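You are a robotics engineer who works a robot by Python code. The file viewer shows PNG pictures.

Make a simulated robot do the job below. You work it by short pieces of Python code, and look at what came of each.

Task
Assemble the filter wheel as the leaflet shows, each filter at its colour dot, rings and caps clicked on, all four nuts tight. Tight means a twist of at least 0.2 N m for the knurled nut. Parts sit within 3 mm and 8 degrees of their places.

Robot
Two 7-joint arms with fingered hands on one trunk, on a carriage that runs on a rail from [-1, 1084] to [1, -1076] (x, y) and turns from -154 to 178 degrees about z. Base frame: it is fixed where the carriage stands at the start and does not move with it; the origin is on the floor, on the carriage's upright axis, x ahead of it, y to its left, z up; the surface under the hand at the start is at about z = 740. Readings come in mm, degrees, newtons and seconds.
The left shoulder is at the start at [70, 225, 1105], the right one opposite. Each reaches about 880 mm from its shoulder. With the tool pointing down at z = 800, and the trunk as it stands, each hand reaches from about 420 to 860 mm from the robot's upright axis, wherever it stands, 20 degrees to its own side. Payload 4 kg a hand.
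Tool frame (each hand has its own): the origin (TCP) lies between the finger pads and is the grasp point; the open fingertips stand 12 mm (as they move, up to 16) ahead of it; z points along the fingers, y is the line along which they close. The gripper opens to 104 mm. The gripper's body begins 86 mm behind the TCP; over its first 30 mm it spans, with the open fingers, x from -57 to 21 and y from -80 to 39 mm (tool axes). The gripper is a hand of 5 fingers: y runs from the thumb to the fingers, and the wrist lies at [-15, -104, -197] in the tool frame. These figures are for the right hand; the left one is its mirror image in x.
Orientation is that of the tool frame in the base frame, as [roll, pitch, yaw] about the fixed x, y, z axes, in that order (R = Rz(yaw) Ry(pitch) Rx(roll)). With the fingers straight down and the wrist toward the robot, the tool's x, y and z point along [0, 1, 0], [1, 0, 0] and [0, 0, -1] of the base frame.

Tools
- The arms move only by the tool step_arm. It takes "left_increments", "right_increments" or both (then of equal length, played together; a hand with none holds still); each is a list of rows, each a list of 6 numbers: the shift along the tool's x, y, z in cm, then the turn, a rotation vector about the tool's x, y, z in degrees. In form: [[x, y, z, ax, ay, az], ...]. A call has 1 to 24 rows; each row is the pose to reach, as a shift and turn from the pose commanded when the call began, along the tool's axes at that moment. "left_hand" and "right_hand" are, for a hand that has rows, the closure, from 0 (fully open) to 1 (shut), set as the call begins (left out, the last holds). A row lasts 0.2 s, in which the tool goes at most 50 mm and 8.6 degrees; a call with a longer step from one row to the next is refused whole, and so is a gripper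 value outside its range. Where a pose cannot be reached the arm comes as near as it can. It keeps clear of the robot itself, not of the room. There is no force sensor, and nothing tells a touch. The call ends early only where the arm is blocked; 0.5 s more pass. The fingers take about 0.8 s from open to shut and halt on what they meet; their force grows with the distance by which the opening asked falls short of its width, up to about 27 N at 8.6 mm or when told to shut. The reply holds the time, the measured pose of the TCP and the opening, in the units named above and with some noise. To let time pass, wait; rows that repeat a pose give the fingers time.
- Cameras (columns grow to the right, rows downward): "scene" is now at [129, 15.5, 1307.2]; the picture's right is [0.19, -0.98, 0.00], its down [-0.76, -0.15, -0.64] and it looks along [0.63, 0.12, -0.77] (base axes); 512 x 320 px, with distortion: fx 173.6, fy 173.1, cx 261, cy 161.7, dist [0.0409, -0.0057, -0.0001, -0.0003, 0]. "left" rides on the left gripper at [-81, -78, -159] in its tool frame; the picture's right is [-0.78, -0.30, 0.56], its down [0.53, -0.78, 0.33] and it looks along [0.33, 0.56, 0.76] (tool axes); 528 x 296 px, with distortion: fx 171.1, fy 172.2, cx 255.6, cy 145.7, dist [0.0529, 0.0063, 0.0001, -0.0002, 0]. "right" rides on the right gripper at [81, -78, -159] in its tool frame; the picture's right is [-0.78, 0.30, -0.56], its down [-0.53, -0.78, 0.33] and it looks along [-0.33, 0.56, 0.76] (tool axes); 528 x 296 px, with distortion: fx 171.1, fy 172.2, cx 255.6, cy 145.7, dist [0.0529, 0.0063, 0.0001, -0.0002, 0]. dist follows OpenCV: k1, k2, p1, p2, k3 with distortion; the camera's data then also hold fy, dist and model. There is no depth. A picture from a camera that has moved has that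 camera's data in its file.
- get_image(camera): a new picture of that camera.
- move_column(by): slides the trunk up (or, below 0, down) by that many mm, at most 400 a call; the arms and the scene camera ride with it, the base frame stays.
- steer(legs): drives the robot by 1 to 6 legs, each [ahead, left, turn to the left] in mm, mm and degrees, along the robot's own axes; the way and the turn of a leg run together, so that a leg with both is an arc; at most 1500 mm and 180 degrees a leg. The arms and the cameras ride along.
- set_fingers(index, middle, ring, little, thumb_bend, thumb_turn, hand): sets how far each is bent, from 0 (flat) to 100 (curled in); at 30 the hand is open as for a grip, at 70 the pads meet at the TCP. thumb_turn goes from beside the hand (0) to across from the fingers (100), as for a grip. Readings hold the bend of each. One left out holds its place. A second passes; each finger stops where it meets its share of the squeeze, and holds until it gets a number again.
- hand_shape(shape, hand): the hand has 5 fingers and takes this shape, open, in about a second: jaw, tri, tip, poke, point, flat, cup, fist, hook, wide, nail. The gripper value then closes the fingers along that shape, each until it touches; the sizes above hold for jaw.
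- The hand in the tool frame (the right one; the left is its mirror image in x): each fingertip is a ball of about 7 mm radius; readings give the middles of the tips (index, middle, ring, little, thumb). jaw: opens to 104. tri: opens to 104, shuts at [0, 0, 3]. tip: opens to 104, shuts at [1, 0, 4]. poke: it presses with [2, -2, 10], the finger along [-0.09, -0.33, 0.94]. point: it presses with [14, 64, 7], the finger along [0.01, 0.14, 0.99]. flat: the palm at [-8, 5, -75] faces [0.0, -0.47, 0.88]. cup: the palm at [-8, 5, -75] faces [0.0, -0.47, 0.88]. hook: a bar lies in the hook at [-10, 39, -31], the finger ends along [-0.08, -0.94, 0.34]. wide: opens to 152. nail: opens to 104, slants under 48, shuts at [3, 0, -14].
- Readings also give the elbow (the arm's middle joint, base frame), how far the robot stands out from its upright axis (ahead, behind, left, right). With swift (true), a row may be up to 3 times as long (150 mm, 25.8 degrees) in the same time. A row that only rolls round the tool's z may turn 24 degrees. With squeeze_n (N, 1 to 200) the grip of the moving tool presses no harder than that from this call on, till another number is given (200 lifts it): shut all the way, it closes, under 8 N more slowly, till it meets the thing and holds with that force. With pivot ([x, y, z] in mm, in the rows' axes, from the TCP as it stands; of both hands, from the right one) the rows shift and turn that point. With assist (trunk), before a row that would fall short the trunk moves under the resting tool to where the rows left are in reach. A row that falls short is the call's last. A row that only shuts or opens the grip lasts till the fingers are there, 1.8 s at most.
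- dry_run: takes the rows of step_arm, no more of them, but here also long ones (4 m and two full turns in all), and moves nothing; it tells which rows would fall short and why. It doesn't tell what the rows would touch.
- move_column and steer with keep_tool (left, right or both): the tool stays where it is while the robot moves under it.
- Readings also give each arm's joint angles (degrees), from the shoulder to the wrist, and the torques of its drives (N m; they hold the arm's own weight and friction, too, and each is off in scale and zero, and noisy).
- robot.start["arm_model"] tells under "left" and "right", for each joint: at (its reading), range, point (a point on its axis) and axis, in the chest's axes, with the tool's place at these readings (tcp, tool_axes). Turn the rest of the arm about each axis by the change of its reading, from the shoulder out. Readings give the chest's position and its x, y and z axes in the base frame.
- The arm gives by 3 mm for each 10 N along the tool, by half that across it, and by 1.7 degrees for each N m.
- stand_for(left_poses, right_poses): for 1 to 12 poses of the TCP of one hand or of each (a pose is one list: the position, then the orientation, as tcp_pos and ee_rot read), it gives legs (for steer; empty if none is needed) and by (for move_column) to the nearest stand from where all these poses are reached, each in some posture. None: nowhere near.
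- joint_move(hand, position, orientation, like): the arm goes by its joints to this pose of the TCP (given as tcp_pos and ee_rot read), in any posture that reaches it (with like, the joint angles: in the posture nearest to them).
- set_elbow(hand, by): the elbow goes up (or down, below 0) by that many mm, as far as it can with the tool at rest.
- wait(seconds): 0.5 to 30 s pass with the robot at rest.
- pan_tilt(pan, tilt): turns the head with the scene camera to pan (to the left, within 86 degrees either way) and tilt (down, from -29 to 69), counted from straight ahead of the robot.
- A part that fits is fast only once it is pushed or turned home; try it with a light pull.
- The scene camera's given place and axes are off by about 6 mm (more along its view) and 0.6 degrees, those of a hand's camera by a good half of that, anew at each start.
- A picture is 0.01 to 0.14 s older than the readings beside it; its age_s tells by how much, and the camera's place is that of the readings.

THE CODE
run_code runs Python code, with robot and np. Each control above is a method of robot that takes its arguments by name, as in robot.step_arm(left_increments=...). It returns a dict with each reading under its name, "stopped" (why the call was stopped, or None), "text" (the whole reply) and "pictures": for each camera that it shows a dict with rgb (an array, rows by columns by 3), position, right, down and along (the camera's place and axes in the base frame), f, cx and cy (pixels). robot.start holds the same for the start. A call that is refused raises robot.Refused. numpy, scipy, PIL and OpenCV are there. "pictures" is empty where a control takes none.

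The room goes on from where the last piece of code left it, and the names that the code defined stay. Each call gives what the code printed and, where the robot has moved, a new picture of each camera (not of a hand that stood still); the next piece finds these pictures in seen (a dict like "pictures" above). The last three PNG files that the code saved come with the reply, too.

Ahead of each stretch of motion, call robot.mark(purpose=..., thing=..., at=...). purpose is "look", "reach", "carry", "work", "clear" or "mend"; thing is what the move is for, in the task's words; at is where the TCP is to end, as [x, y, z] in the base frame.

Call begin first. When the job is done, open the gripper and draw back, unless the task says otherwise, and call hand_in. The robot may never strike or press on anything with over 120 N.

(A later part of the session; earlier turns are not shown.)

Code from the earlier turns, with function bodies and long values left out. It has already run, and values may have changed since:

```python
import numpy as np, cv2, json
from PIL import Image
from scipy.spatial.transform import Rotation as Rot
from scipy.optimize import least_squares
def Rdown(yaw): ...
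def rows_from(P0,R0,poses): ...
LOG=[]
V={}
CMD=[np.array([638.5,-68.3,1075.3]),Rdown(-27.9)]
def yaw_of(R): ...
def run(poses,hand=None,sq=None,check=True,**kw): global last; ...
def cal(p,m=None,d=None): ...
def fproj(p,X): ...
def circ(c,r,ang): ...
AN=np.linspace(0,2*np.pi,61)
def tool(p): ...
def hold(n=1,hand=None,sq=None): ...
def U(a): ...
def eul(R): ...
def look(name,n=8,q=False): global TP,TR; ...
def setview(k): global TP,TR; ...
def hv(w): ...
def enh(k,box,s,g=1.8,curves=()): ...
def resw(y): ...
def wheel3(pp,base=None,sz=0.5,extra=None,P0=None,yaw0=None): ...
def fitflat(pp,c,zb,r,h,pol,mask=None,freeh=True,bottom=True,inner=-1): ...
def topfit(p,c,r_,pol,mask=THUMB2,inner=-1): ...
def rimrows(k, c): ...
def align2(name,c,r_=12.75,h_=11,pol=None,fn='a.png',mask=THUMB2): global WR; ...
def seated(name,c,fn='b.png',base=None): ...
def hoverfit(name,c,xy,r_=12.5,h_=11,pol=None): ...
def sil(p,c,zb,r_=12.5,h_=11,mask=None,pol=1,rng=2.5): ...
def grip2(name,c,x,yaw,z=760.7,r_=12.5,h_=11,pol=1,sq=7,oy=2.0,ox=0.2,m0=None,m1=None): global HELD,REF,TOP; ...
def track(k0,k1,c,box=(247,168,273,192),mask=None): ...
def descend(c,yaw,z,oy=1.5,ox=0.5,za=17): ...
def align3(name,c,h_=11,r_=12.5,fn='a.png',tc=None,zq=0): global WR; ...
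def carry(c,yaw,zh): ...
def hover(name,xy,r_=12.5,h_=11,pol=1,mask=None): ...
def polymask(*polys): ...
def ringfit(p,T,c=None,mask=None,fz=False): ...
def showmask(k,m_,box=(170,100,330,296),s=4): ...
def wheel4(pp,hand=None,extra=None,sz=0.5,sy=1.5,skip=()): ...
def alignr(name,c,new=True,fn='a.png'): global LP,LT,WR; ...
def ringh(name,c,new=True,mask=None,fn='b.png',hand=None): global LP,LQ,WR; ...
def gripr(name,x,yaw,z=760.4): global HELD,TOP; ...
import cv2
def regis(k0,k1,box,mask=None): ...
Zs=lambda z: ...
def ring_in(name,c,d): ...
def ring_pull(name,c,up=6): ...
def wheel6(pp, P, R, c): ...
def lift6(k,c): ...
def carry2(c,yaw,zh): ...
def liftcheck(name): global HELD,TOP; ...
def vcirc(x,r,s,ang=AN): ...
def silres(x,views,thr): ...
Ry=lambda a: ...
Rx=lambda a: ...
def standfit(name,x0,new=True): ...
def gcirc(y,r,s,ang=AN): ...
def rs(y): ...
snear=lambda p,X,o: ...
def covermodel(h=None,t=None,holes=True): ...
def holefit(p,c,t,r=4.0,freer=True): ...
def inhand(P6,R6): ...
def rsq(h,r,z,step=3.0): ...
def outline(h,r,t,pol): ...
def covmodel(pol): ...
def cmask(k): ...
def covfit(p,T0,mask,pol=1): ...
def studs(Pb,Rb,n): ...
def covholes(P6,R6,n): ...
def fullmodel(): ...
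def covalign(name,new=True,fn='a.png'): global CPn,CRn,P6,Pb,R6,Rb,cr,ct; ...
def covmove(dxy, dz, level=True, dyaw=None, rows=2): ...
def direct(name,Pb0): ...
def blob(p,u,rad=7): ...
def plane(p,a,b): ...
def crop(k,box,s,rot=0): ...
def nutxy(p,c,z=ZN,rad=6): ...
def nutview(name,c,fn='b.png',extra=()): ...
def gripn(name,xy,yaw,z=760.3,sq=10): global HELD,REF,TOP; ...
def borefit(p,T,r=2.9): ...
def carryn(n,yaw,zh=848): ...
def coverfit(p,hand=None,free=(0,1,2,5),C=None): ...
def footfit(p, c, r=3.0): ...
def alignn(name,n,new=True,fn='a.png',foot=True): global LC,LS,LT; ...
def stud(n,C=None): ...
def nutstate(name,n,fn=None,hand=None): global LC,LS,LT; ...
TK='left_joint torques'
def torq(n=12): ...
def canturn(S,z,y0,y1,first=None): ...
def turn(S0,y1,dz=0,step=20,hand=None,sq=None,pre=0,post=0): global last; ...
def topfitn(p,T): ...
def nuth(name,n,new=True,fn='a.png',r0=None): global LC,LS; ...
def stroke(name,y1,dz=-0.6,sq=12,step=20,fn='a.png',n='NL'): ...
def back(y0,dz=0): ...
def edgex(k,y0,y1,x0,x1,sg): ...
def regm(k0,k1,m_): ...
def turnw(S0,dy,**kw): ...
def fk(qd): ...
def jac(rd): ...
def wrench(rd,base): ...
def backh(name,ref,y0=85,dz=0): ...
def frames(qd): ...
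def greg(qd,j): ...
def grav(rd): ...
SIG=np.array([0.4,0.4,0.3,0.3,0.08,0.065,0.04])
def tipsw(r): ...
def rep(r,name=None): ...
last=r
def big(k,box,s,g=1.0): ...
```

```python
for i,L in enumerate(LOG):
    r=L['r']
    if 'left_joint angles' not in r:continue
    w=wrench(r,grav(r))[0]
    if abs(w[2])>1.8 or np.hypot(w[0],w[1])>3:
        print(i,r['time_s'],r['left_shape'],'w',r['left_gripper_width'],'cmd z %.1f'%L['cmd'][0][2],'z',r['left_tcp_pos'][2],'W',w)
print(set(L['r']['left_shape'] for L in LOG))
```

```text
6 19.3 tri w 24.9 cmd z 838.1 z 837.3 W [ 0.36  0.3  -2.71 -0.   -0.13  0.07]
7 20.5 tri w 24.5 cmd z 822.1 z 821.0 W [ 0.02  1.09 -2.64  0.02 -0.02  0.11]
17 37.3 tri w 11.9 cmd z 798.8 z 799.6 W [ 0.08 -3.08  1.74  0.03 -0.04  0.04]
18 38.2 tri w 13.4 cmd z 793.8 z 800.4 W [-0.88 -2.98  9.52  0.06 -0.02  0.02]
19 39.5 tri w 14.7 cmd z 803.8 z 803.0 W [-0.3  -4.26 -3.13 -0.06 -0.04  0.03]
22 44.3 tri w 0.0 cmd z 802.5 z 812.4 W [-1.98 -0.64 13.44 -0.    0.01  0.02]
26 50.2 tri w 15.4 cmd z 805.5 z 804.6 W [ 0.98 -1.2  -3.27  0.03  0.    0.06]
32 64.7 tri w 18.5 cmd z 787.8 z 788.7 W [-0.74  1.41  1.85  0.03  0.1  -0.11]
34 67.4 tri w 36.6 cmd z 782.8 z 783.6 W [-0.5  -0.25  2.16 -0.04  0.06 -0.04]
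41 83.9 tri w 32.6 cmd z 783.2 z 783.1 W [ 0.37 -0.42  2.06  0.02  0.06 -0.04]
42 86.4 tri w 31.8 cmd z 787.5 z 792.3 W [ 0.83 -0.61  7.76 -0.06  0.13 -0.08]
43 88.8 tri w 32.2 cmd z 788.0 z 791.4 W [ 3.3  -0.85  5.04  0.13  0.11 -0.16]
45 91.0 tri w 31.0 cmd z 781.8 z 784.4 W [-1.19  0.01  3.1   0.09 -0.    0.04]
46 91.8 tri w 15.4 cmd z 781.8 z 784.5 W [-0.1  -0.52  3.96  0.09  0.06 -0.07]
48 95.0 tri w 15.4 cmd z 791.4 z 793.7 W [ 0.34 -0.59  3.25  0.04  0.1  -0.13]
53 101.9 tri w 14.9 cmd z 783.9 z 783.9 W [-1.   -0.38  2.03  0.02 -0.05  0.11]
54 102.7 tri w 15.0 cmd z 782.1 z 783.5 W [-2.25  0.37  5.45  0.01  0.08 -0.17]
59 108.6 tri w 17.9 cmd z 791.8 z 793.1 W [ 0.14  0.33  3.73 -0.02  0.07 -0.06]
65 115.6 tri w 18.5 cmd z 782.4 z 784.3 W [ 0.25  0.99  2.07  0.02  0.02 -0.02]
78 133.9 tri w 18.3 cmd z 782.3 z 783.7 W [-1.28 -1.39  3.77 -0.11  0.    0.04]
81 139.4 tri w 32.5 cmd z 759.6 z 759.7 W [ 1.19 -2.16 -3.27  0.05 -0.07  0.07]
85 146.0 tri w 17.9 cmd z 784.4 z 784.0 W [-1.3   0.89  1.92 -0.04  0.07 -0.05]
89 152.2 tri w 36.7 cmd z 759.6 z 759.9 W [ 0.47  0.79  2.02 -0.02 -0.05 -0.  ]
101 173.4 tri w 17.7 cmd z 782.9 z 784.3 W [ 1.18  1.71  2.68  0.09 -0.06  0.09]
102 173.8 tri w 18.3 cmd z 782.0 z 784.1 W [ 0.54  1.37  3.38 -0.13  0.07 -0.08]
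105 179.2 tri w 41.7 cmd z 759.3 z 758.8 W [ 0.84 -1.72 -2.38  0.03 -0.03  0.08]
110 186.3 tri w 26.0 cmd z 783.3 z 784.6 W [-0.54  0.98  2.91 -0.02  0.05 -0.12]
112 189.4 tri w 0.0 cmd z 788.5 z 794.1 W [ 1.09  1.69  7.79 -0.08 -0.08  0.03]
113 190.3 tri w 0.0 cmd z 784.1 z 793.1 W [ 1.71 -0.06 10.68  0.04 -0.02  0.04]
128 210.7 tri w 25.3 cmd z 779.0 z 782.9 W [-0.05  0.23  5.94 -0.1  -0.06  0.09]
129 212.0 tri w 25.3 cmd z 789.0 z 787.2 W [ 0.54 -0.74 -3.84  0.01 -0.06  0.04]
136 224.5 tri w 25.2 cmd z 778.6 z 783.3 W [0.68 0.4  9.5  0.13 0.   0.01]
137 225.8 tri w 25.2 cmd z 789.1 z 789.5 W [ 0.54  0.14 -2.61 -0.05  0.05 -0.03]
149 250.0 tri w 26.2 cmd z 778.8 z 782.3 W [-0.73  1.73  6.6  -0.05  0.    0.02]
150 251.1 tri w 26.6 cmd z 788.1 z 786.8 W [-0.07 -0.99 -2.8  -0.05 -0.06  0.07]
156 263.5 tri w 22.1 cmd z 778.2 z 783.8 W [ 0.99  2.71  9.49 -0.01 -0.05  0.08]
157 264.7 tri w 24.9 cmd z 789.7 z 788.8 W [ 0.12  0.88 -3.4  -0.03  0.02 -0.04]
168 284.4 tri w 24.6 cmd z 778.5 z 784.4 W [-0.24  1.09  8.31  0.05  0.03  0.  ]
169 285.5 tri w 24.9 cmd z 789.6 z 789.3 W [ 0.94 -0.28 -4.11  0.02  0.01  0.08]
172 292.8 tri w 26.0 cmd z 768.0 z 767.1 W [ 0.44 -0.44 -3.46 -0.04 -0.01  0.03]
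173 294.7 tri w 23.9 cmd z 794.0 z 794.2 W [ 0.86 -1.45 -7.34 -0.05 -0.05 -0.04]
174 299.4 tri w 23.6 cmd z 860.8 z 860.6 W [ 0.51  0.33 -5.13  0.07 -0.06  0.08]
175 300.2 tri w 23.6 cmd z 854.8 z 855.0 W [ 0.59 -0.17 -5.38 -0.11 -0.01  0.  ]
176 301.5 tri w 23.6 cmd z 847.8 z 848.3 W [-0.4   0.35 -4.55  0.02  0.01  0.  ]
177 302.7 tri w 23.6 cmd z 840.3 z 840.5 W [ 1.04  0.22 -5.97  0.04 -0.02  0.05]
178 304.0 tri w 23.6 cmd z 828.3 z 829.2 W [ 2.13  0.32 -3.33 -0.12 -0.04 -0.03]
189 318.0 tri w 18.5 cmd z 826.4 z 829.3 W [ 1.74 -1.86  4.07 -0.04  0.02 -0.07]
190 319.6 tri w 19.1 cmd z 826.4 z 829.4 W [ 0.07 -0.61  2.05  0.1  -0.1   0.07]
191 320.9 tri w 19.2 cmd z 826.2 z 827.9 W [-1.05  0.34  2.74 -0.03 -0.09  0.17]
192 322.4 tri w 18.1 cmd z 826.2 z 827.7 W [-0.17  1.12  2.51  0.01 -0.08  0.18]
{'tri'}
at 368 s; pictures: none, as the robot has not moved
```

```python
def Rt(yaw,b): return Rdown(yaw)@Rot.from_euler('y',b,degrees=True).as_matrix()
def tpose(S,z,yaw,b,piv=(-1,0,4)):
    R=Rt(yaw,b);return np.r_[S[:2],z]-R@np.array(piv,float),R
for n in ('NL','NR','FL','FR'):
    S=stud(n)
    for b in (45,):
        for y0,y1 in ((-20,-100),(-60,-140),(-100,-175)):
            ys=np.linspace(y0,y1,7)
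            ps=[(CMD[0]+[0,0,50],CMD[1]),tpose(S,870,(y0-148)/2,b/2),tpose(S,860,y0,b)]+[tpose(S,821,y,b) for y in ys]
            t=robot.dry_run(left_increments=rows_from(CMD[0],CMD[1],ps))['text']
            print(n,S.round(1),b,y0,y1,t.split('\n')[0][:200])
# do torque readings repeat when the arm stands?
for a,b in zip(LOG[:-1],LOG[1:]):
    if np.allclose(a['cmd'][0],b['cmd'][0]) and np.allclose(a['cmd'][1],b['cmd'][1]) and a['r']['time_s']>250:
        print(a['r']['time_s'],np.round(np.array(b['r'][TK])-a['r'][TK],2),np.round(np.array(b['r']['left_joint angles'])-a['r']['left_joint angles'],1))
```

```text
NL [657.2  -2.1 810.6] 45 -20 -100 every row is in reach
NL [657.2  -2.1 810.6] 45 -60 -140 every row is in reach
NL [657.2  -2.1 810.6] 45 -100 -175 every row is in reach
NR [ 601.6 -142.6  810.6] 45 -20 -100 every row is in reach
NR [ 601.6 -142.6  810.6] 45 -60 -140 every row is in reach
NR [ 601.6 -142.6  810.6] 45 -100 -175 every row is in reach
FL [791.1 -74.9 810.6] 45 -20 -100 every row is in reach
FL [791.1 -74.9 810.6] 45 -60 -140 every row is in reach
FL [791.1 -74.9 810.6] 45 -100 -175 left hand would fall short: row 9, 10 (row 9: the arm is stretched; short by 2.0 mm and 13.0 degrees; no clear posture reaches the last pose from here; it does with the tool turned by [2.0, -21.0, 21.
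FR [ 748.7 -181.8  810.6] 45 -20 -100 every row is in reach
FR [ 748.7 -181.8  810.6] 45 -60 -140 every row is in reach
FR [ 748.7 -181.8  810.6] 45 -100 -175 left hand would fall short: row 10 (row 10: the arm is stretched; short by 1.0 mm and 12.0 degrees; no clear posture reaches the last pose from here; it does with the tool turned by [2.0, -21.0, 21.0]
256.2 [-0.84 -0.44 -0.1   0.12  0.   -0.15 -0.03] [0. 0. 0. 0. 0. 0. 0.]
269.4 [-0.66  0.27  0.98  0.04  0.09 -0.01  0.  ] [ 0.   0.   0.   0.   0.  -0.1 -0.1]
273.4 [ 0.55  0.3   0.3   0.56 -0.09  0.1   0.02] [-0.1  0.1  0.   0.   0.   0.1  0. ]
277.8 [ 0.52  0.38 -0.16 -0.15  0.05 -0.01  0.01] [ 0.   0.   0.1  0.   0.   0.  -0.1]
291.2 [ 0.91  0.8   1.   -0.55 -0.18 -0.03 -0.07] [-0.1  0.   0.   0.1 -0.1 -0.1  0.1]
309.5 [-0.15 -0.09 -0.23 -0.26  0.1   0.13 -0.07] [-0.1  0.1  0.   0.  -0.1  0.   0. ]
at 368 s; pictures: scene
```

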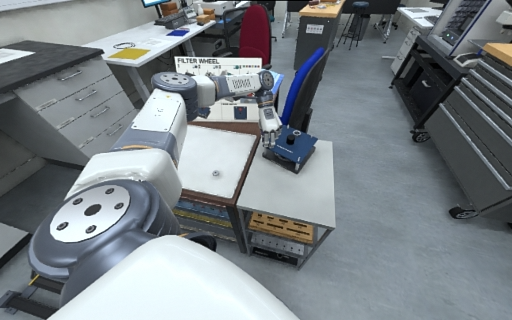

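```python
r0=last
robot.mark(purpose='reach',thing='knurled nut (near left)',at=[657.,-2.,852.])
r=hold(1,hv(34),200)
print('dq',np.round(np.array(r0['left_joint angles'])-r['left_joint angles'],1),'dtau',np.round(np.array(r0[TK])-r[TK],2))
p=look('n1zc',10);P,R,i2,e2=coverfit(p);print(P,eul(R),i2);COVn=(P,R);print(stud('NL',COVn))
```

```text
t 369.3 tcp [659.3  -7.7 824.7] yaw -148.1 rot [179.8, 0.0, -58.1] cmd [659.18  -7.19 824.7 ] w 36.6  
dq [ 0.   0.3 -0.1 -0.3 -0.4 -0.1 -0.1] dtau [-0.01 -5.32  2.09  3.09  2.37  0.25 -0.16]
n1zc true [658.91  -6.86 824.76] yaw -148.10 tilt [-0.24 -0.1 ] true-cmd [-0.27  0.33  0.06] dz -0.14
[699.61 -99.89 810.48] [  0.     0.   -21.75] (48, 0.064)
[657.3   -1.94 810.48]
at 369 s; pictures: scene, left
```

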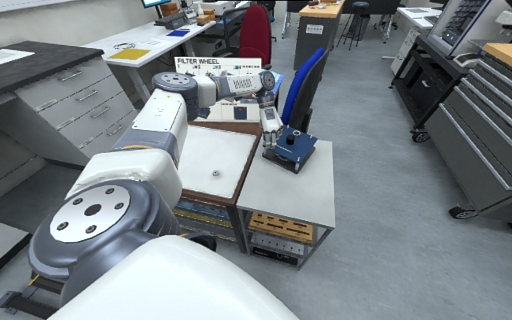

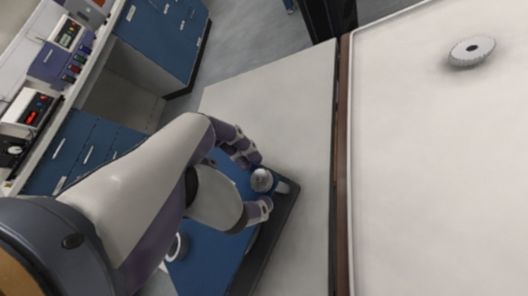

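```python
COV=COVn;S0=stud('NL')[:2]
ps=[tpose(S0,831,-147,0,(-3,-1,4)),tpose(S0,843,-141,3,(-2,0,4))]+[tpose(S0,843+(850-843)*min(1,f*2),-141+(-60+141)*f,3+42*f) for f in np.linspace(0,1,13)[1:]]
r=run(ps)
r=robot.hand_shape(shape='tip',hand='left');last=r;print(r['left_bend'],r['left_fingertips'],r['left_gripper_width'])
p=look('n2a',8)
```

```text
t 372.4 tcp [655.7  -5.1 853.2] yaw -60.2 rot [179.8, -44.7, 29.9] cmd [655.46  -3.   853.54] w 36.0  
[30.0, 91.0, 95.0, 96.0, 33.0, 97.0] [[-0.9, 57.6, 2.0], [9.6, -2.6, -45.4], [24.8, -7.4, -56.4], [35.9, -7.9, -60.9], [0.6, -58.7, 1.9]] 99.5
n2a true [656.06  -3.95 853.17] yaw -60.25 tilt [35.12 20.08] true-cmd [ 0.6  -0.95 -0.37] dz 0.31
at 373 s; pictures: scene, left
```

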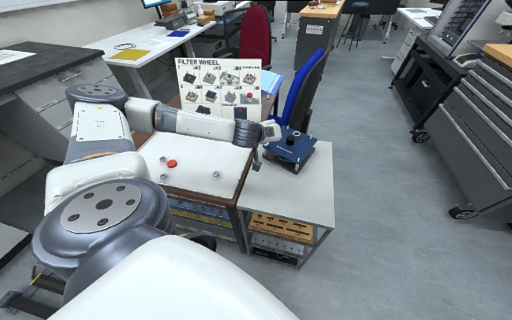

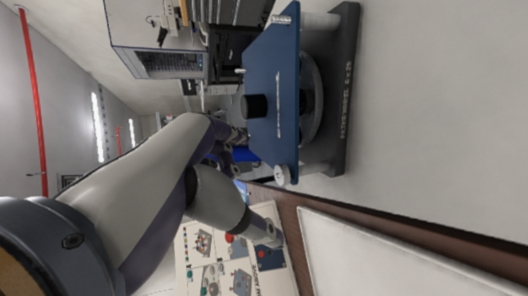

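```python
p=setview('n2a');c=stud('NL')
Image.fromarray(enh('n2a',(200,0,380,220),5,1.5)).save('a.png')
cur=[circ(c+[0,0,14],12,AN),circ(c+[0,0,5],12,AN),circ(c+[0,0,17.5],3,AN)]
Image.fromarray(np.hstack([enh('n2a',(262,150,312,200),12,1.3),enh('n2a',(262,150,312,200),12,1.3,cur)])).save('b.png')
print(last['left_elbow'],last['left_joint angles'])
```

```text
[387.5, 316.4, 1093.0] [76.9, 80.0, -97.0, 124.3, 18.5, -54.4, 25.2]
at 373 s; pictures: a.png, b.png
```

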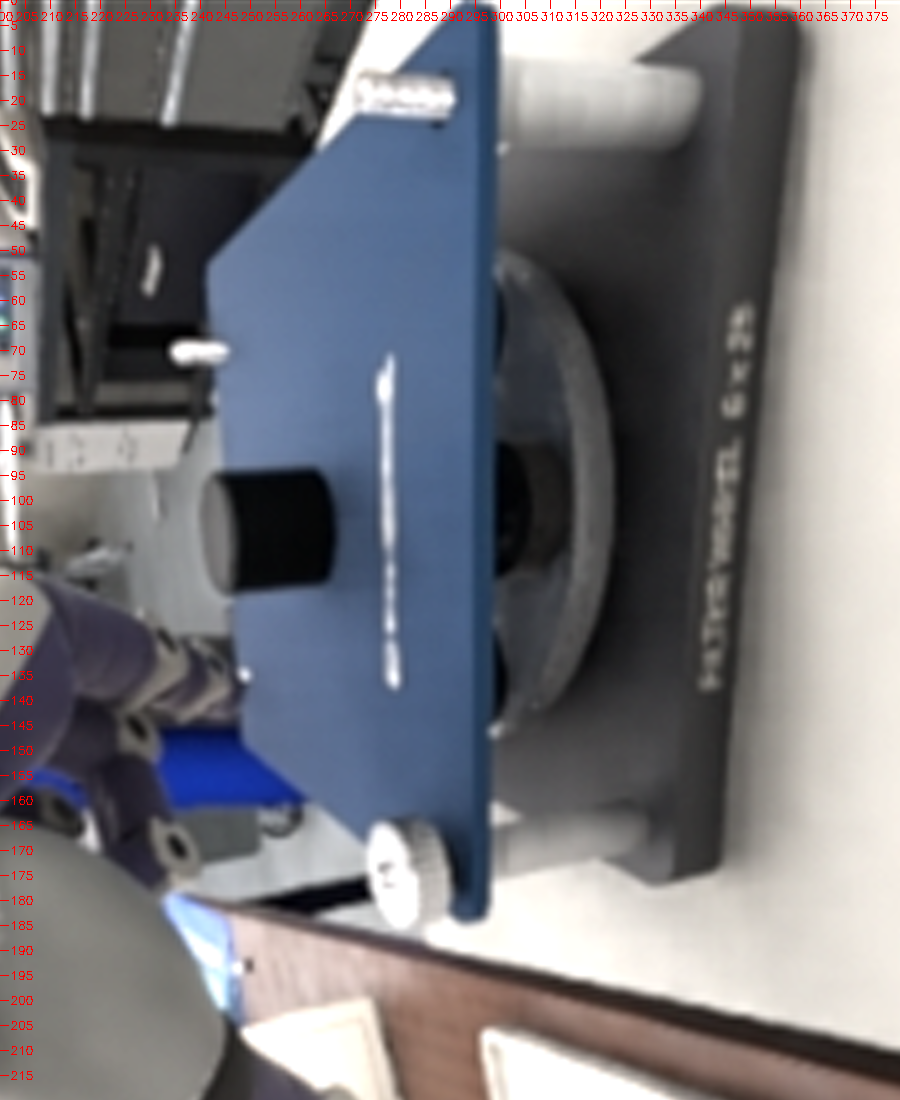

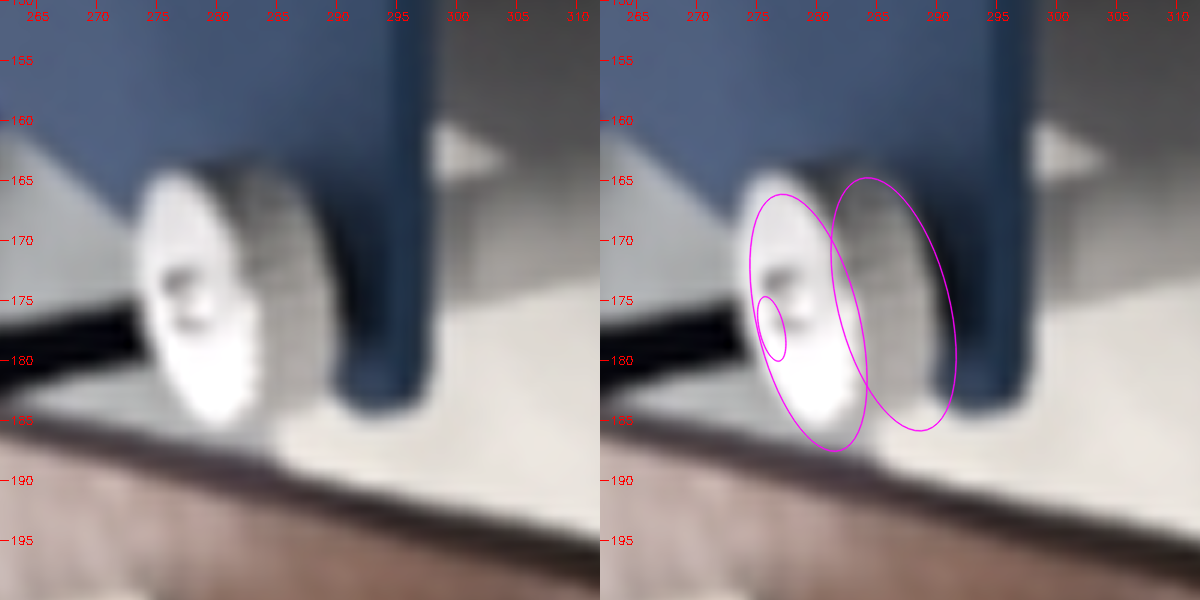

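```python
TPV=np.array([-0.2,0,4.])
R=Rt(-60,45);S1=S0+1.5*R[:2,1]
robot.mark(purpose='reach',thing='knurled nut (near left)',at=[float(x) for x in tpose(S1,822,-60,45,TPV)[0]])
ps=[tpose(S1,z,-60,45,TPV) for z in (848,843,836,829,824.5,822.3)]
r=run(ps,hand=hv(36),sq=200);rep(r)
p=look('n2b',10)
def nutc(c):return [circ(c+[0,0,14],12,AN),circ(c+[0,0,5],12,AN)]
Image.fromarray(np.hstack([enh('n2b',(232,150,292,210),10,1.4),enh('n2b',(232,150,292,210),10,1.4,nutc(np.r_[S1,811]))])).save('b.png')
```

```text
t 375.1 tcp [655.1  -5.4 825.6] yaw -60.3 rot [180.0, -44.7, 29.7] cmd [655.72  -4.58 825.27] w 35.1  
  t 375.1 bend [55.0, 93.0, 95.0, 96.0, 56.0, 100.0] tips [[0.2, 26.5, 4.3], [8.6, -3.7, -48.1], [-0.1, -25.9, 3.1]] index-thumb x 0.3 F [-0.22 -0.06  0.85] Mz 0.0 tcp-cmd [-0.62 -0.82  0.33]
n2b true [654.54  -3.89 825.38] yaw -60.26 tilt [35.03 20.14] true-cmd [-1.18  0.7   0.11] dz 0.51
at 375 s; pictures: scene, left, b.png
```

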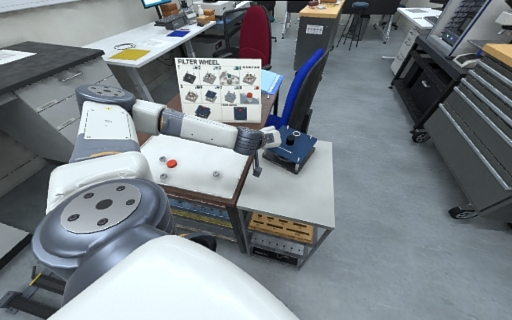

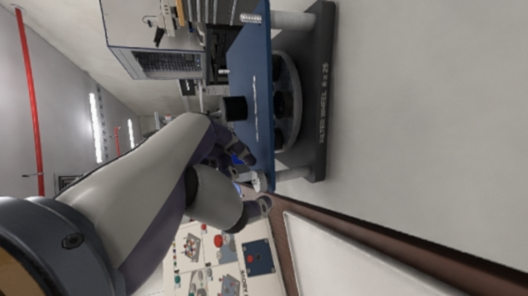

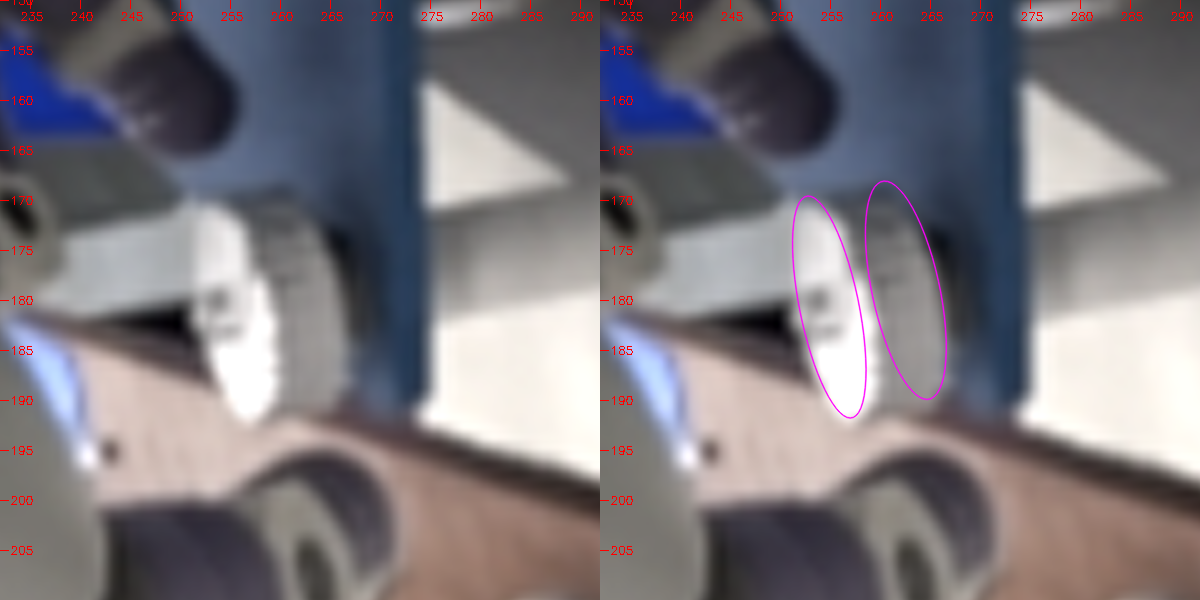

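```python
def wr2(rd,R=None):
    # wrench about the nut's axis: force in base axes turned to the upright tool axes, twist clockwise from above
    J=jac(rd);dt=np.array(rd[TK])-grav(rd);R=CMD[1] if R is None else R
    U=Rdown(yaw_of(R));Q=R.T@U     # upright tool axes -> tool axes
    S=np.array([[0,-TPV[2],TPV[1]],[TPV[2],0,-TPV[0]],[-TPV[1],TPV[0],0]])/1000
    T=np.block([[Q,np.zeros((3,3))],[S@Q,Q]])
    A=np.r_[(J@T)/SIG[:,None],np.diag(1/np.array([15,15,15,0.2,0.06,1.0]))]
    w=np.linalg.lstsq(A,np.r_[dt/SIG,np.zeros(6)],rcond=None)[0];sd=np.sqrt(np.diag(np.linalg.inv(A.T@A)))
    return w,sd
def rep2(r):
    w,sd=wr2(r);ft=np.array(r['left_fingertips'])[[0,4]]
    print('  t',r['time_s'],'yaw %.0f'%yaw_of(CMD[1]),'bend',[r['left_bend'][i] for i in (0,4,5)],'tips',ft.tolist(),'F',w[:3].round(1),'M',w[3:].round(2),'sd',sd[3:].round(2),'tq',(np.array(r[TK])-grav(r)).round(2)[4:]);return w
def tturn(S,z,y1,b=45,step=6,**kw):
    y0=yaw_of(CMD[1]);n=max(1,int(np.ceil(abs(y1-y0)/step-1e-6)))
    import io,contextlib
    with contextlib.redirect_stdout(io.StringIO()):
        return run([tpose(S,z,y,b,TPV) for y in np.linspace(y0,y1,n+1)[1:]],**kw)
rep2(last)
robot.mark(purpose='work',thing='knurled nut (near left)',at=[float(x) for x in tpose(S1,821.3,-100,45,TPV)[0]])
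r=run([tpose(S1,821.3,-60,45,TPV)],hand=1.0,sq=200);rep2(r)
p=look('n2c',8,q=True);ims=[enh('n2c',(232,150,292,210),8,1.4)]
for y in (-68,-76):
    r=tturn(S1,821.3,y,step=4);w=rep2(r);ft=np.array(r['left_fingertips'])[[0,4]]
    p=look('n2c%d'%y,8,q=True);ims.append(enh('n2c%d'%y,(232,150,292,210),8,1.4))
    if np.hypot(w[0],w[1])>9 or abs(ft[0,0]-ft[1,0])>8:break
Image.fromarray(np.hstack(ims)).save('b.png')
```

```text
t 375.1 yaw -60 bend [55.0, 56.0, 100.0] tips [[0.2, 26.5, 4.3], [-0.1, -25.9, 3.1]] F [ 0.6 -0.6  0.6] M [-0.13  0.    0.16] sd [0.15 0.06 0.13] tq [-0.04  0.02 -0.02]
t 376.6 tcp [654.6  -4.3 825.5] yaw -60.3 rot [180.0, -44.7, 29.7] cmd [655.72  -4.58 824.27] w 16.1  
  t 376.6 yaw -60 bend [63.0, 63.0, 100.0] tips [[-0.2, 16.3, 3.7], [-0.5, -17.0, 3.5]] F [0.7 1.  0.6] M [-0.24  0.01  0.27] sd [0.15 0.06 0.13] tq [-0.28  0.39 -0.  ]
  t 377.6 yaw -68 bend [63.0, 63.0, 100.0] tips [[-0.2, 16.3, 3.7], [-1.0, -16.4, 2.8]] F [-1.3  1.7  0.4] M [-0.1   0.01  0.32] sd [0.14 0.06 0.13] tq [-0.09  0.77 -0.05]
  t 378.4 yaw -76 bend [62.0, 63.0, 100.0] tips [[-0.2, 16.3, 3.7], [-3.0, -15.8, 2.9]] F [1.7 3.8 1.9] M [-0.18  0.02  0.21] sd [0.14 0.06 0.13] tq [-0.3   0.74  0.03]
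at 378 s; pictures: scene, left, b.png
```

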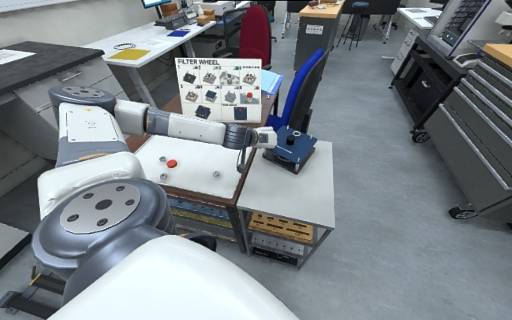

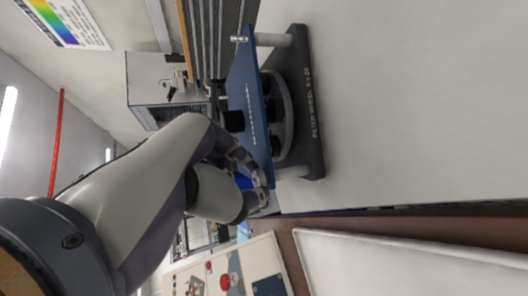

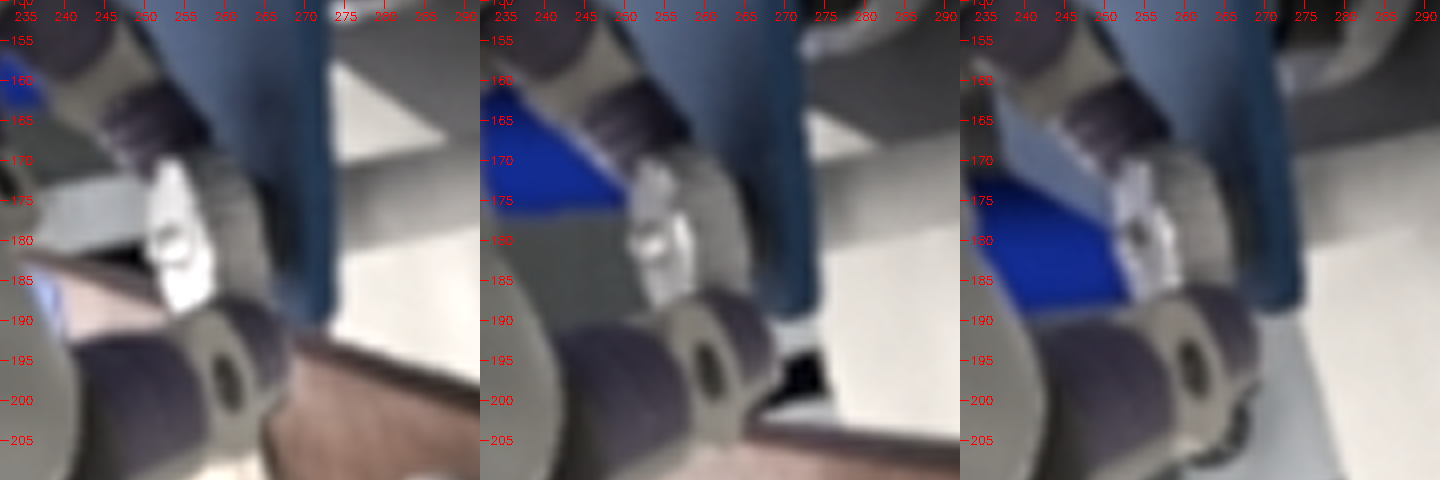

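```python
def md(rd,piv=(0,0,4.)):
    ax,pt,tcp,Rt_=fk(rd['left_joint angles']);dt=(np.array(rd[TK])-grav(rd))[4:]
    d=tcp+Rt_@np.array(piv,float)-pt[5];d/=np.linalg.norm(d)
    co=np.linalg.solve(ax[4:].T,d)      # M.d = co . tau
    Mw=np.linalg.solve(ax[4:],dt)
    return co@dt,np.sqrt(((co*SIG[4:])**2).sum()),co,Rt_.T@Mw
for k in ['n1j','n1k','n1l','n1m','n1n','n1o','n1p','n1q','n1r','n1s','n1t','n1u','n1v','n1w','n1x','n1y','n1z','n1za','n1zc','n2a','n2b','n2c','n2c-68','n2c-76']:
    m,s,co,Mw=md(V[k]['read']);print(k,'M.d %.3f +- %.3f'%(m,s),co.round(2),Mw.round(2))
```

```text
n1j M.d 0.123 +- 0.041 [-0.02 -0.18 -0.99] [ 0.05 -0.09  0.19]
n1k M.d -0.003 +- 0.041 [-0.02 -0.18 -0.99] [ 0.06 -0.02  0.01]
n1l M.d 0.014 +- 0.045 [-0.19  0.03 -1.06] [-0.07  0.1  -0.04]
n1m M.d 0.006 +- 0.041 [-0.02 -0.18 -0.99] [-0.13 -0.37  0.19]
n1n M.d 0.003 +- 0.045 [-0.19  0.03 -1.06] [-0.05  0.09 -0.05]
n1o M.d -0.002 +- 0.041 [-0.02 -0.18 -0.99] [ 0.13 -0.63  0.33]
n1p M.d -0.013 +- 0.045 [-0.19  0.03 -1.05] [-0.01  0.1  -0.07]
n1q M.d 0.002 +- 0.041 [-0.02 -0.18 -0.99] [ 0.22 -0.52  0.29]
n1r M.d 0.052 +- 0.042 [-0.07 -0.17 -1.  ] [-0.52 -0.52  0.29]
n1s M.d 0.069 +- 0.045 [-0.19  0.03 -1.05] [0.02 0.07 0.04]
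n1t M.d 0.040 +- 0.041 [-0.02 -0.18 -0.99] [ 0.17 -0.69  0.41]
n1u M.d 0.119 +- 0.042 [-0.07 -0.17 -1.  ] [-0.04 -0.78  0.54]
n1v M.d -0.049 +- 0.041 [-0.02 -0.18 -0.99] [ 1.11  2.48 -1.26]
n1w M.d -0.076 +- 0.041 [-0.02 -0.18 -0.99] [ 0.01 -0.03 -0.07]
n1x M.d 0.004 +- 0.042 [ 0.08 -0.16 -1.01] [ 0.09 -0.01  0.01]
n1y M.d 0.095 +- 0.042 [ 0.08 -0.16 -1.01] [-1.8  -0.12  0.04]
n1z M.d 0.024 +- 0.041 [ 0.03 -0.18 -0.99] [-2.19  0.3  -0.29]
n1za M.d 0.088 +- 0.041 [-0.02 -0.18 -0.99] [-2.03  1.16 -0.65]
n1zc M.d 0.025 +- 0.041 [-0.02 -0.18 -0.99] [-0.05 -0.01  0.03]
n2a M.d 0.064 +- 0.045 [ 0.15  0.13 -1.07] [-0.12  0.17 -0.03]
n2b M.d 0.021 +- 0.045 [ 0.14  0.14 -1.07] [-0.03  0.03  0.  ]
n2c M.d 0.020 +- 0.045 [ 0.14  0.14 -1.07] [-0.52  0.09 -0.06]
n2c-68 M.d 0.142 +- 0.048 [ 0.18  0.13 -1.12] [-0.73 -0.17  0.19]
n2c-76 M.d -0.029 +- 0.053 [ 0.26  0.11 -1.2 ] [-0.87  0.27 -0.24]
at 378 s; pictures: none, as the robot has not moved
```

```python
from scipy.ndimage import map_coordinates,gaussian_filter1d
def nutfit(k,c0,rng=2.5):
    # shift (in the picture) of the nut's outline: front bottom rim and top face against the model
    p=setview(k);return p
def unroll(k,c,zs=(6.5,8,9.5,11,12.5),half=60,off=(0,0)):
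    p=setview(k);g=np.array(p['rgb'],float).mean(2);v=p['position']-c;a0=np.degrees(np.arctan2(v[1],v[0]))
    an=a0+np.arange(-half,half+.1,1.0);rows=[]
    for z in zs:
        X=c+np.c_[11.7*np.cos(np.radians(an)),11.7*np.sin(np.radians(an)),np.full(len(an),z)];u=fproj(p,X)+off
        rows.append(map_coordinates(g,[u[:,1],u[:,0]],order=3))
    return an,np.array(rows)
import matplotlib
```

```text
Traceback (most recent call last):
  File "code256", line 12, in <module>
    import matplotlib
ModuleNotFoundError: No module named 'matplotlib'
at 378 s; pictures: none, as the robot has not moved
```

```python
c=np.r_[S1,811.];ims=[]
for k in ['n2a','n2b','n2c','n2c-68','n2c-76']:
    an,U=unroll(k,c,zs=np.arange(16,2.9,-0.25),half=80)
    H=U-gaussian_filter1d(U,6,axis=1)
    ims.append(np.hstack([np.clip(U*1.3,0,255),np.clip(128+H*14,0,255)]))
    m=H[16:40,30:130].mean(0);a=an[30:130];wn=np.hanning(len(m))
    sp=[abs((m*wn*np.exp(-1j*np.radians(a)*N)).sum())/wn.sum()*2 for N in range(16,50,2)]
    print(k,'a0 %.1f'%an[80],np.round(sp,2))
Image.fromarray(cv2.resize(np.vstack(ims).astype(np.uint8),None,fx=4,fy=3.5,interpolation=cv2.INTER_CUBIC)).save('a.png')
```

```text
n2a a0 -174.1 [0.34 0.12 0.44 0.88 1.36 1.65 1.62 1.3  0.85 0.45 0.2  0.09 0.05 0.03 0.01 0.   0.  ]
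n2b a0 -174.1 [0.34 0.22 0.36 0.9  1.49 1.74 1.6  1.24 0.85 0.53 0.32 0.19 0.12 0.08 0.06 0.05 0.03]
n2c a0 -174.2 [0.11 0.49 0.91 1.15 1.11 0.85 0.57 0.43 0.4  0.33 0.2  0.09 0.03 0.04 0.05 0.04 0.03]
n2c-68 a0 178.1 [0.28 0.2  0.05 0.38 0.63 0.65 0.47 0.25 0.22 0.24 0.19 0.09 0.02 0.01 0.02 0.02 0.02]
n2c-76 a0 170.4 [0.2  0.36 0.56 1.03 1.24 0.94 0.39 0.25 0.36 0.3  0.19 0.12 0.07 0.04 0.03 0.01 0.01]
at 378 s; pictures: a.png
```

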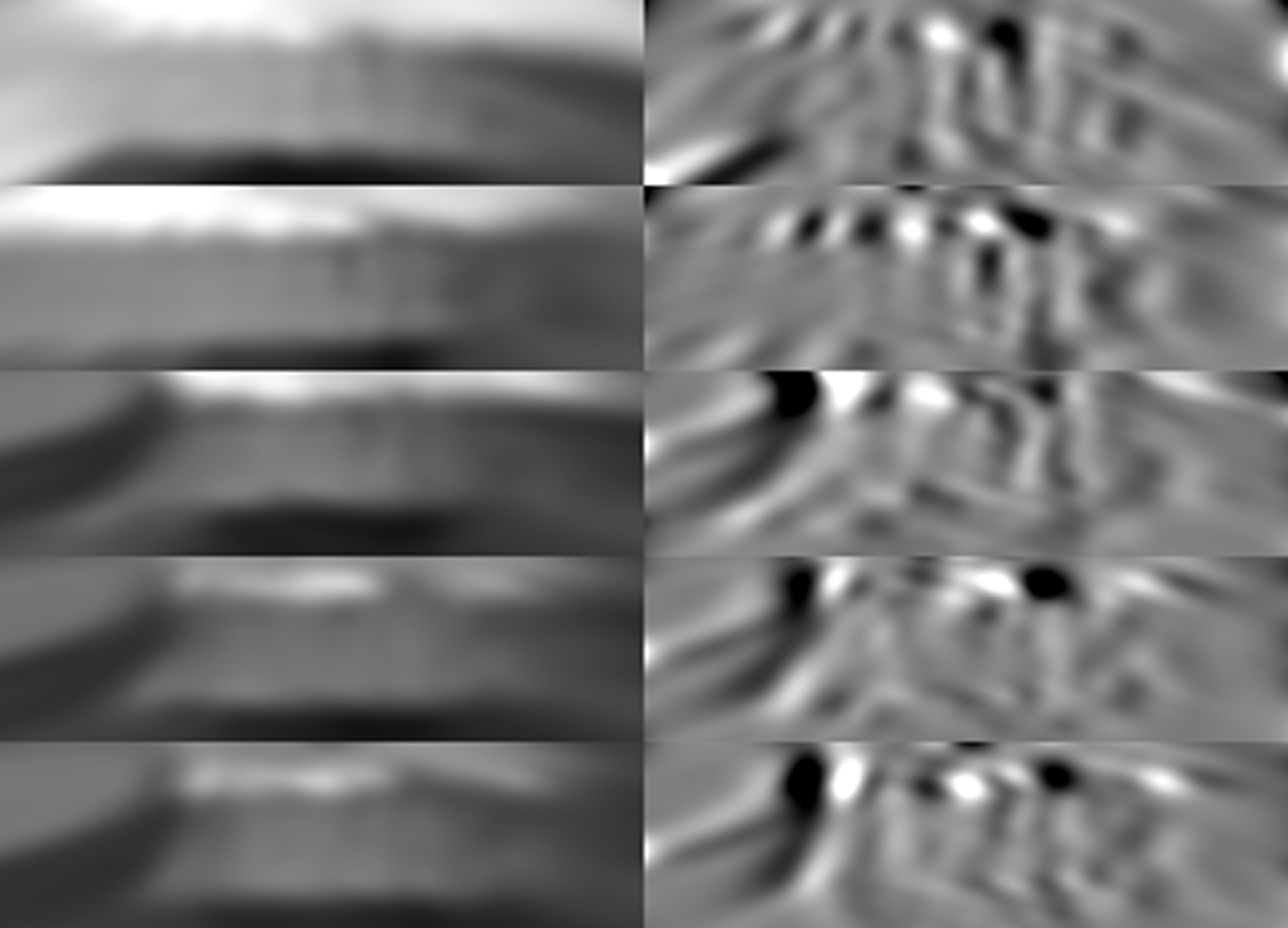

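```python
import io,contextlib
def quiet(f,*a,**k):
    with contextlib.redirect_stdout(io.StringIO()):return f(*a,**k)
P0,R0=CMD[0].copy(),CMD[1].copy()
robot.mark(purpose='look',thing='friction of the pinch on the knurled nut',at=[float(x) for x in P0+R0[:,2]*12])
ims=[enh('n2c-76',(240,155,280,205),8,1.4)]
for d in (5,9,13):
    r=quiet(run,[(P0+R0[:,2]*d,R0)],check=False);w=wrench(r,grav(r))[0];ft=np.array(r['left_fingertips'])[[0,4]]
    mv=R0.T@(np.array(r['left_tcp_pos'])-P0)
    print(d,'F',w[:3],'tips',ft.tolist(),'tcp moved',mv.round(1))
    p=look('n2d%d'%d,8,q=True);ims.append(enh('n2d%d'%d,(240,155,280,205),8,1.4))
    if mv[2]>4.5 or abs(ft[0,0]-ft[1,0])>7:break
Image.fromarray(np.hstack(ims)).save('b.png')
```

```text
5 F [-1.02  6.46  7.69] tips [[-0.2, 16.3, 3.7], [-3.0, -15.8, 2.9]] tcp moved [ 0.9 -1.1  0. ]
9 F [-1.86  7.88 12.82] tips [[-0.2, 16.3, 3.7], [-1.3, -16.0, 3.4]] tcp moved [0.5 0.1 2. ]
13 F [-1.05  8.23 16.45] tips [[0.3, 15.2, 4.5], [-1.8, -16.3, 3.1]] tcp moved [ 0.3 -0.8  3.9]
at 380 s; pictures: scene, right, left, b.png
```

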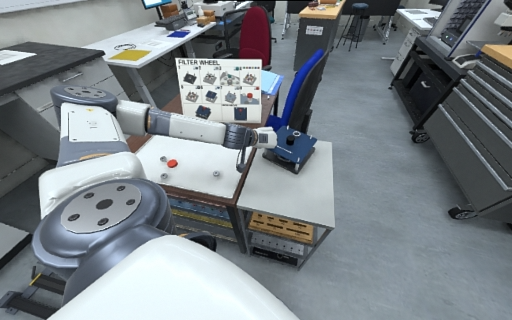

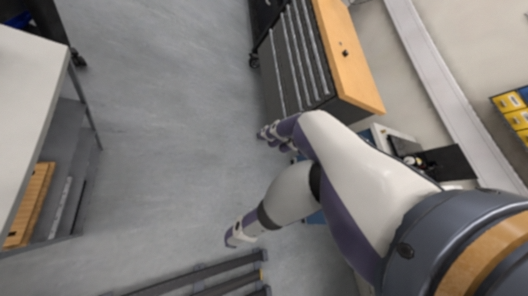

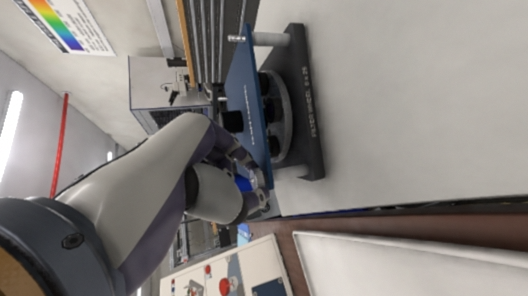

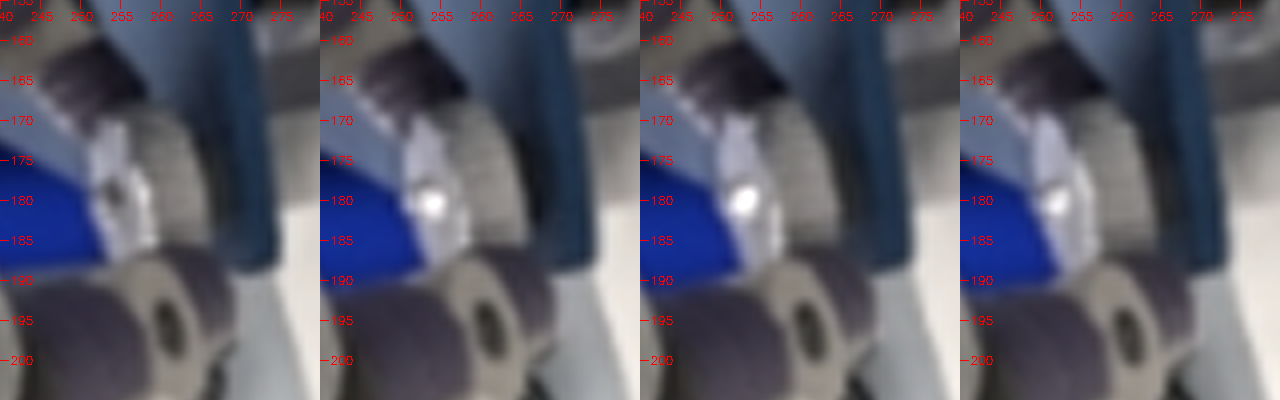

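```python
d=4
r=quiet(run,[(P0+R0[:,2]*d,R0)],check=False);w=wrench(r,grav(r))[0];ft=np.array(r['left_fingertips'])[[0,4]]
mv=R0.T@(np.array(r['left_tcp_pos'])-P0)
print(d,'F',w[:3],'tips',ft.tolist(),'tcp moved',mv.round(1))
p=look('n2e',8,q=True);ims.append(enh('n2e',(240,155,280,205),8,1.4))
Image.fromarray(np.hstack(ims)).save('b.png')
# picture shift of the housing, for the hand's true travel
def shift(k0,k1,box):
    x0,y0,x1,y1=box;a=np.array(V[k0]['rgb'],np.float32).mean(2);b=np.array(V[k1]['rgb'],np.float32).mean(2)
    yy,xx=np.mgrid[y0:y1,x0:x1]
    f=lambda s:(map_coordinates(b,[yy+s[1],xx+s[0]],order=3)*s[2]-a[y0:y1,x0:x1]).ravel()
    return least_squares(f,[0.01,0.01,1.],diff_step=None,x_scale=[1,1,.1],method='lm',jac='2-point') .x[:2]
def shift2(k0,k1,box):
    x0,y0,x1,y1=box;a=np.array(V[k0]['rgb'],float).mean(2);b=np.array(V[k1]['rgb'],float).mean(2);yy,xx=np.mgrid[y0:y1,x0:x1].astype(float);s=np.zeros(2)
    gy,gx=np.gradient(b)
    for it in range(30):
        co=[yy+s[1],xx+s[0]];B=map_coordinates(b,co,order=3)
        A=np.c_[map_coordinates(gx,co,order=1).ravel(),map_coordinates(gy,co,order=1).ravel(),B.ravel(),np.ones(B.size)]
        x=np.linalg.lstsq(A,(a[y0:y1,x0:x1]-B).ravel(),rcond=None)[0];s+=x[:2]*0.7
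    return s.round(2)
for k in ['n2d5','n2d9','n2d13','n2e']:
    print(k,'nut',shift2('n2c-76',k,(255,168,272,184)),'base',shift2('n2c-76',k,(280,165,335,190)),'thumb',shift2('n2c-76',k,(245,190,268,204)),'index',shift2('n2c-76',k,(238,150,254,166)),'far',shift2('n2c-76',k,(90,40,170,110)))
```

```text
4 F [-1.26  4.23  5.07] tips [[0.2, 16.3, 4.2], [0.2, -17.0, 3.9]] tcp moved [ 0.3 -0.8  1.8]
n2d5 nut [-0.68 -0.13] base [-0.15 -0.1 ] thumb [0.04 0.15] index [-0.03 -0.02] far [1.15 3.57]
n2d9 nut [-1.18 -0.15] base [-0.5  -0.14] thumb [0.05 0.3 ] index [-0.01  0.06] far [1.72 3.77]
n2d13 nut [-2.2  -0.66] base [-0.74  0.21] thumb [-0.13  0.86] index [0.   0.13] far [2.35 4.06]
n2e nut [-1.89 -0.37] base [-0.91  0.35] thumb [-0.43  0.96] index [-0.04  0.07] far [1.66 3.77]
at 381 s; pictures: scene, b.png
```

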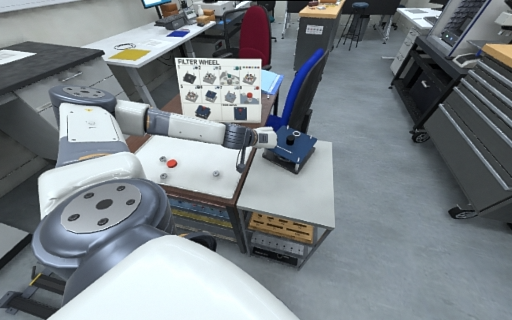

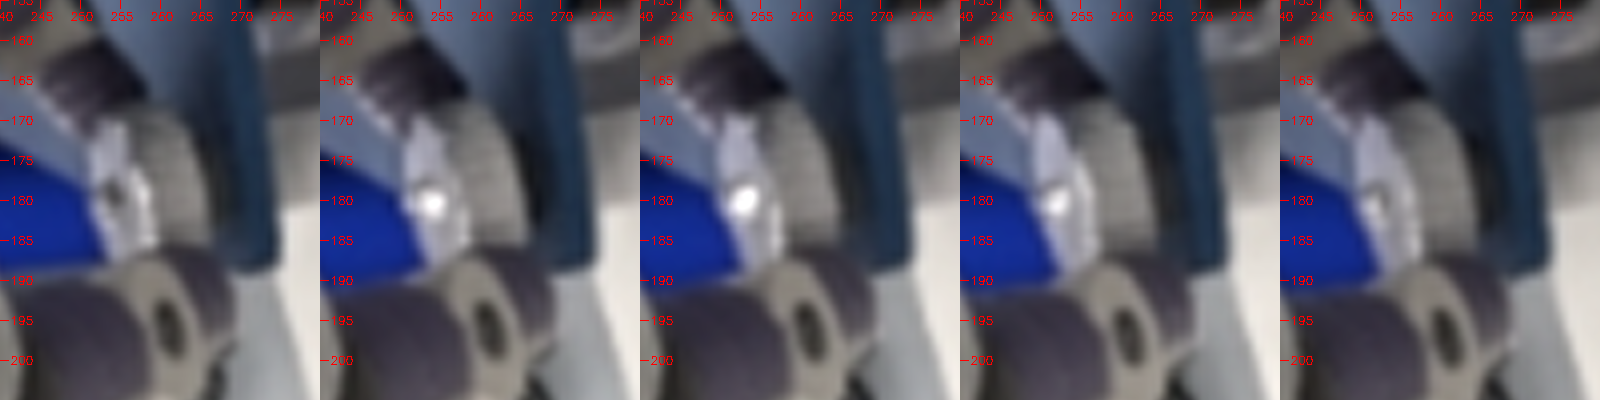

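```python
ks=['n2b','n2c','n2c-68','n2c-76','n2d5','n2d9','n2d13','n2e']
Image.fromarray(np.vstack([np.hstack([enh(k,(236,146,280,210),8,1.7) for k in ks[i:i+4]]) for i in (0,4)])).save('a.png')
ks2=['n1m','n1r','n1t','n1u','n1v','n1y2','n1z','n1zb']
Image.fromarray(np.vstack([np.hstack([enh(k,(230,146,280,210),7,1.7) for k in ks2[i:i+4]]) for i in (0,4)])).save('b.png')
for a,b in [('n2c','n2c-68'),('n2c','n2c-76'),('n2c','n2d5'),('n2c','n2d13'),('n2c','n2e'),('n1y2','n1z'),('n1y2','n1zb'),('n1t','n1u'),('n1q','n1r')]:
    if a.startswith('n2'):print(a,b,'thumb joint mark',shift2(a,b,(258,191,265,202)),'index',shift2(a,b,(240,153,252,165)))
    else:print(a,b,'thumb joint mark',shift2(a,b,(254,189,264,200)),'index',shift2(a,b,(246,146,257,160)))
p=cal(V['n2c']);TP,TR=tool(V['n2c'])
for X in ([0,-20,-6.],[0,22,-8.]):
    u=fproj(p,TP+TR@X)[0];print(X,u,[ (fproj(p,TP+TR@(X+e))[0]-u).round(2) for e in np.eye(3)])
```

```text
n2c n2c-68 thumb joint mark [ 0.24 -1.41] index [-0.07 -0.12]
n2c n2c-76 thumb joint mark [ 0.75 -1.86] index [-0.01  0.13]
n2c n2d5 thumb joint mark [ 0.82 -1.68] index [-0.06  0.08]
n2c n2d13 thumb joint mark [ 0.68 -0.82] index [-0.02  0.21]
n2c n2e thumb joint mark [ 0.43 -0.69] index [-0.06  0.15]
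n1y2 n1z thumb joint mark [ 2.55 -1.01] index [ 0.45 -0.35]
n1y2 n1zb thumb joint mark [0.13 0.74] index [0.1  0.35]
n1t n1u thumb joint mark [ 0.02 -1.22] index [-0.16  0.35]
n1q n1r thumb joint mark [-1.44 -2.49] index [0.45 0.59]
[0, -20, -6.0] [257.75 197.36] [array([-0.8 ,  0.45]), array([-0.31, -0.97]), array([0.55, 0.11])]
[0, 22, -8.0] [245.34 161.1 ] [array([-0.68,  0.45]), array([-0.23, -0.75]), array([0.54, 0.24])]
at 381 s; pictures: a.png, b.png
```

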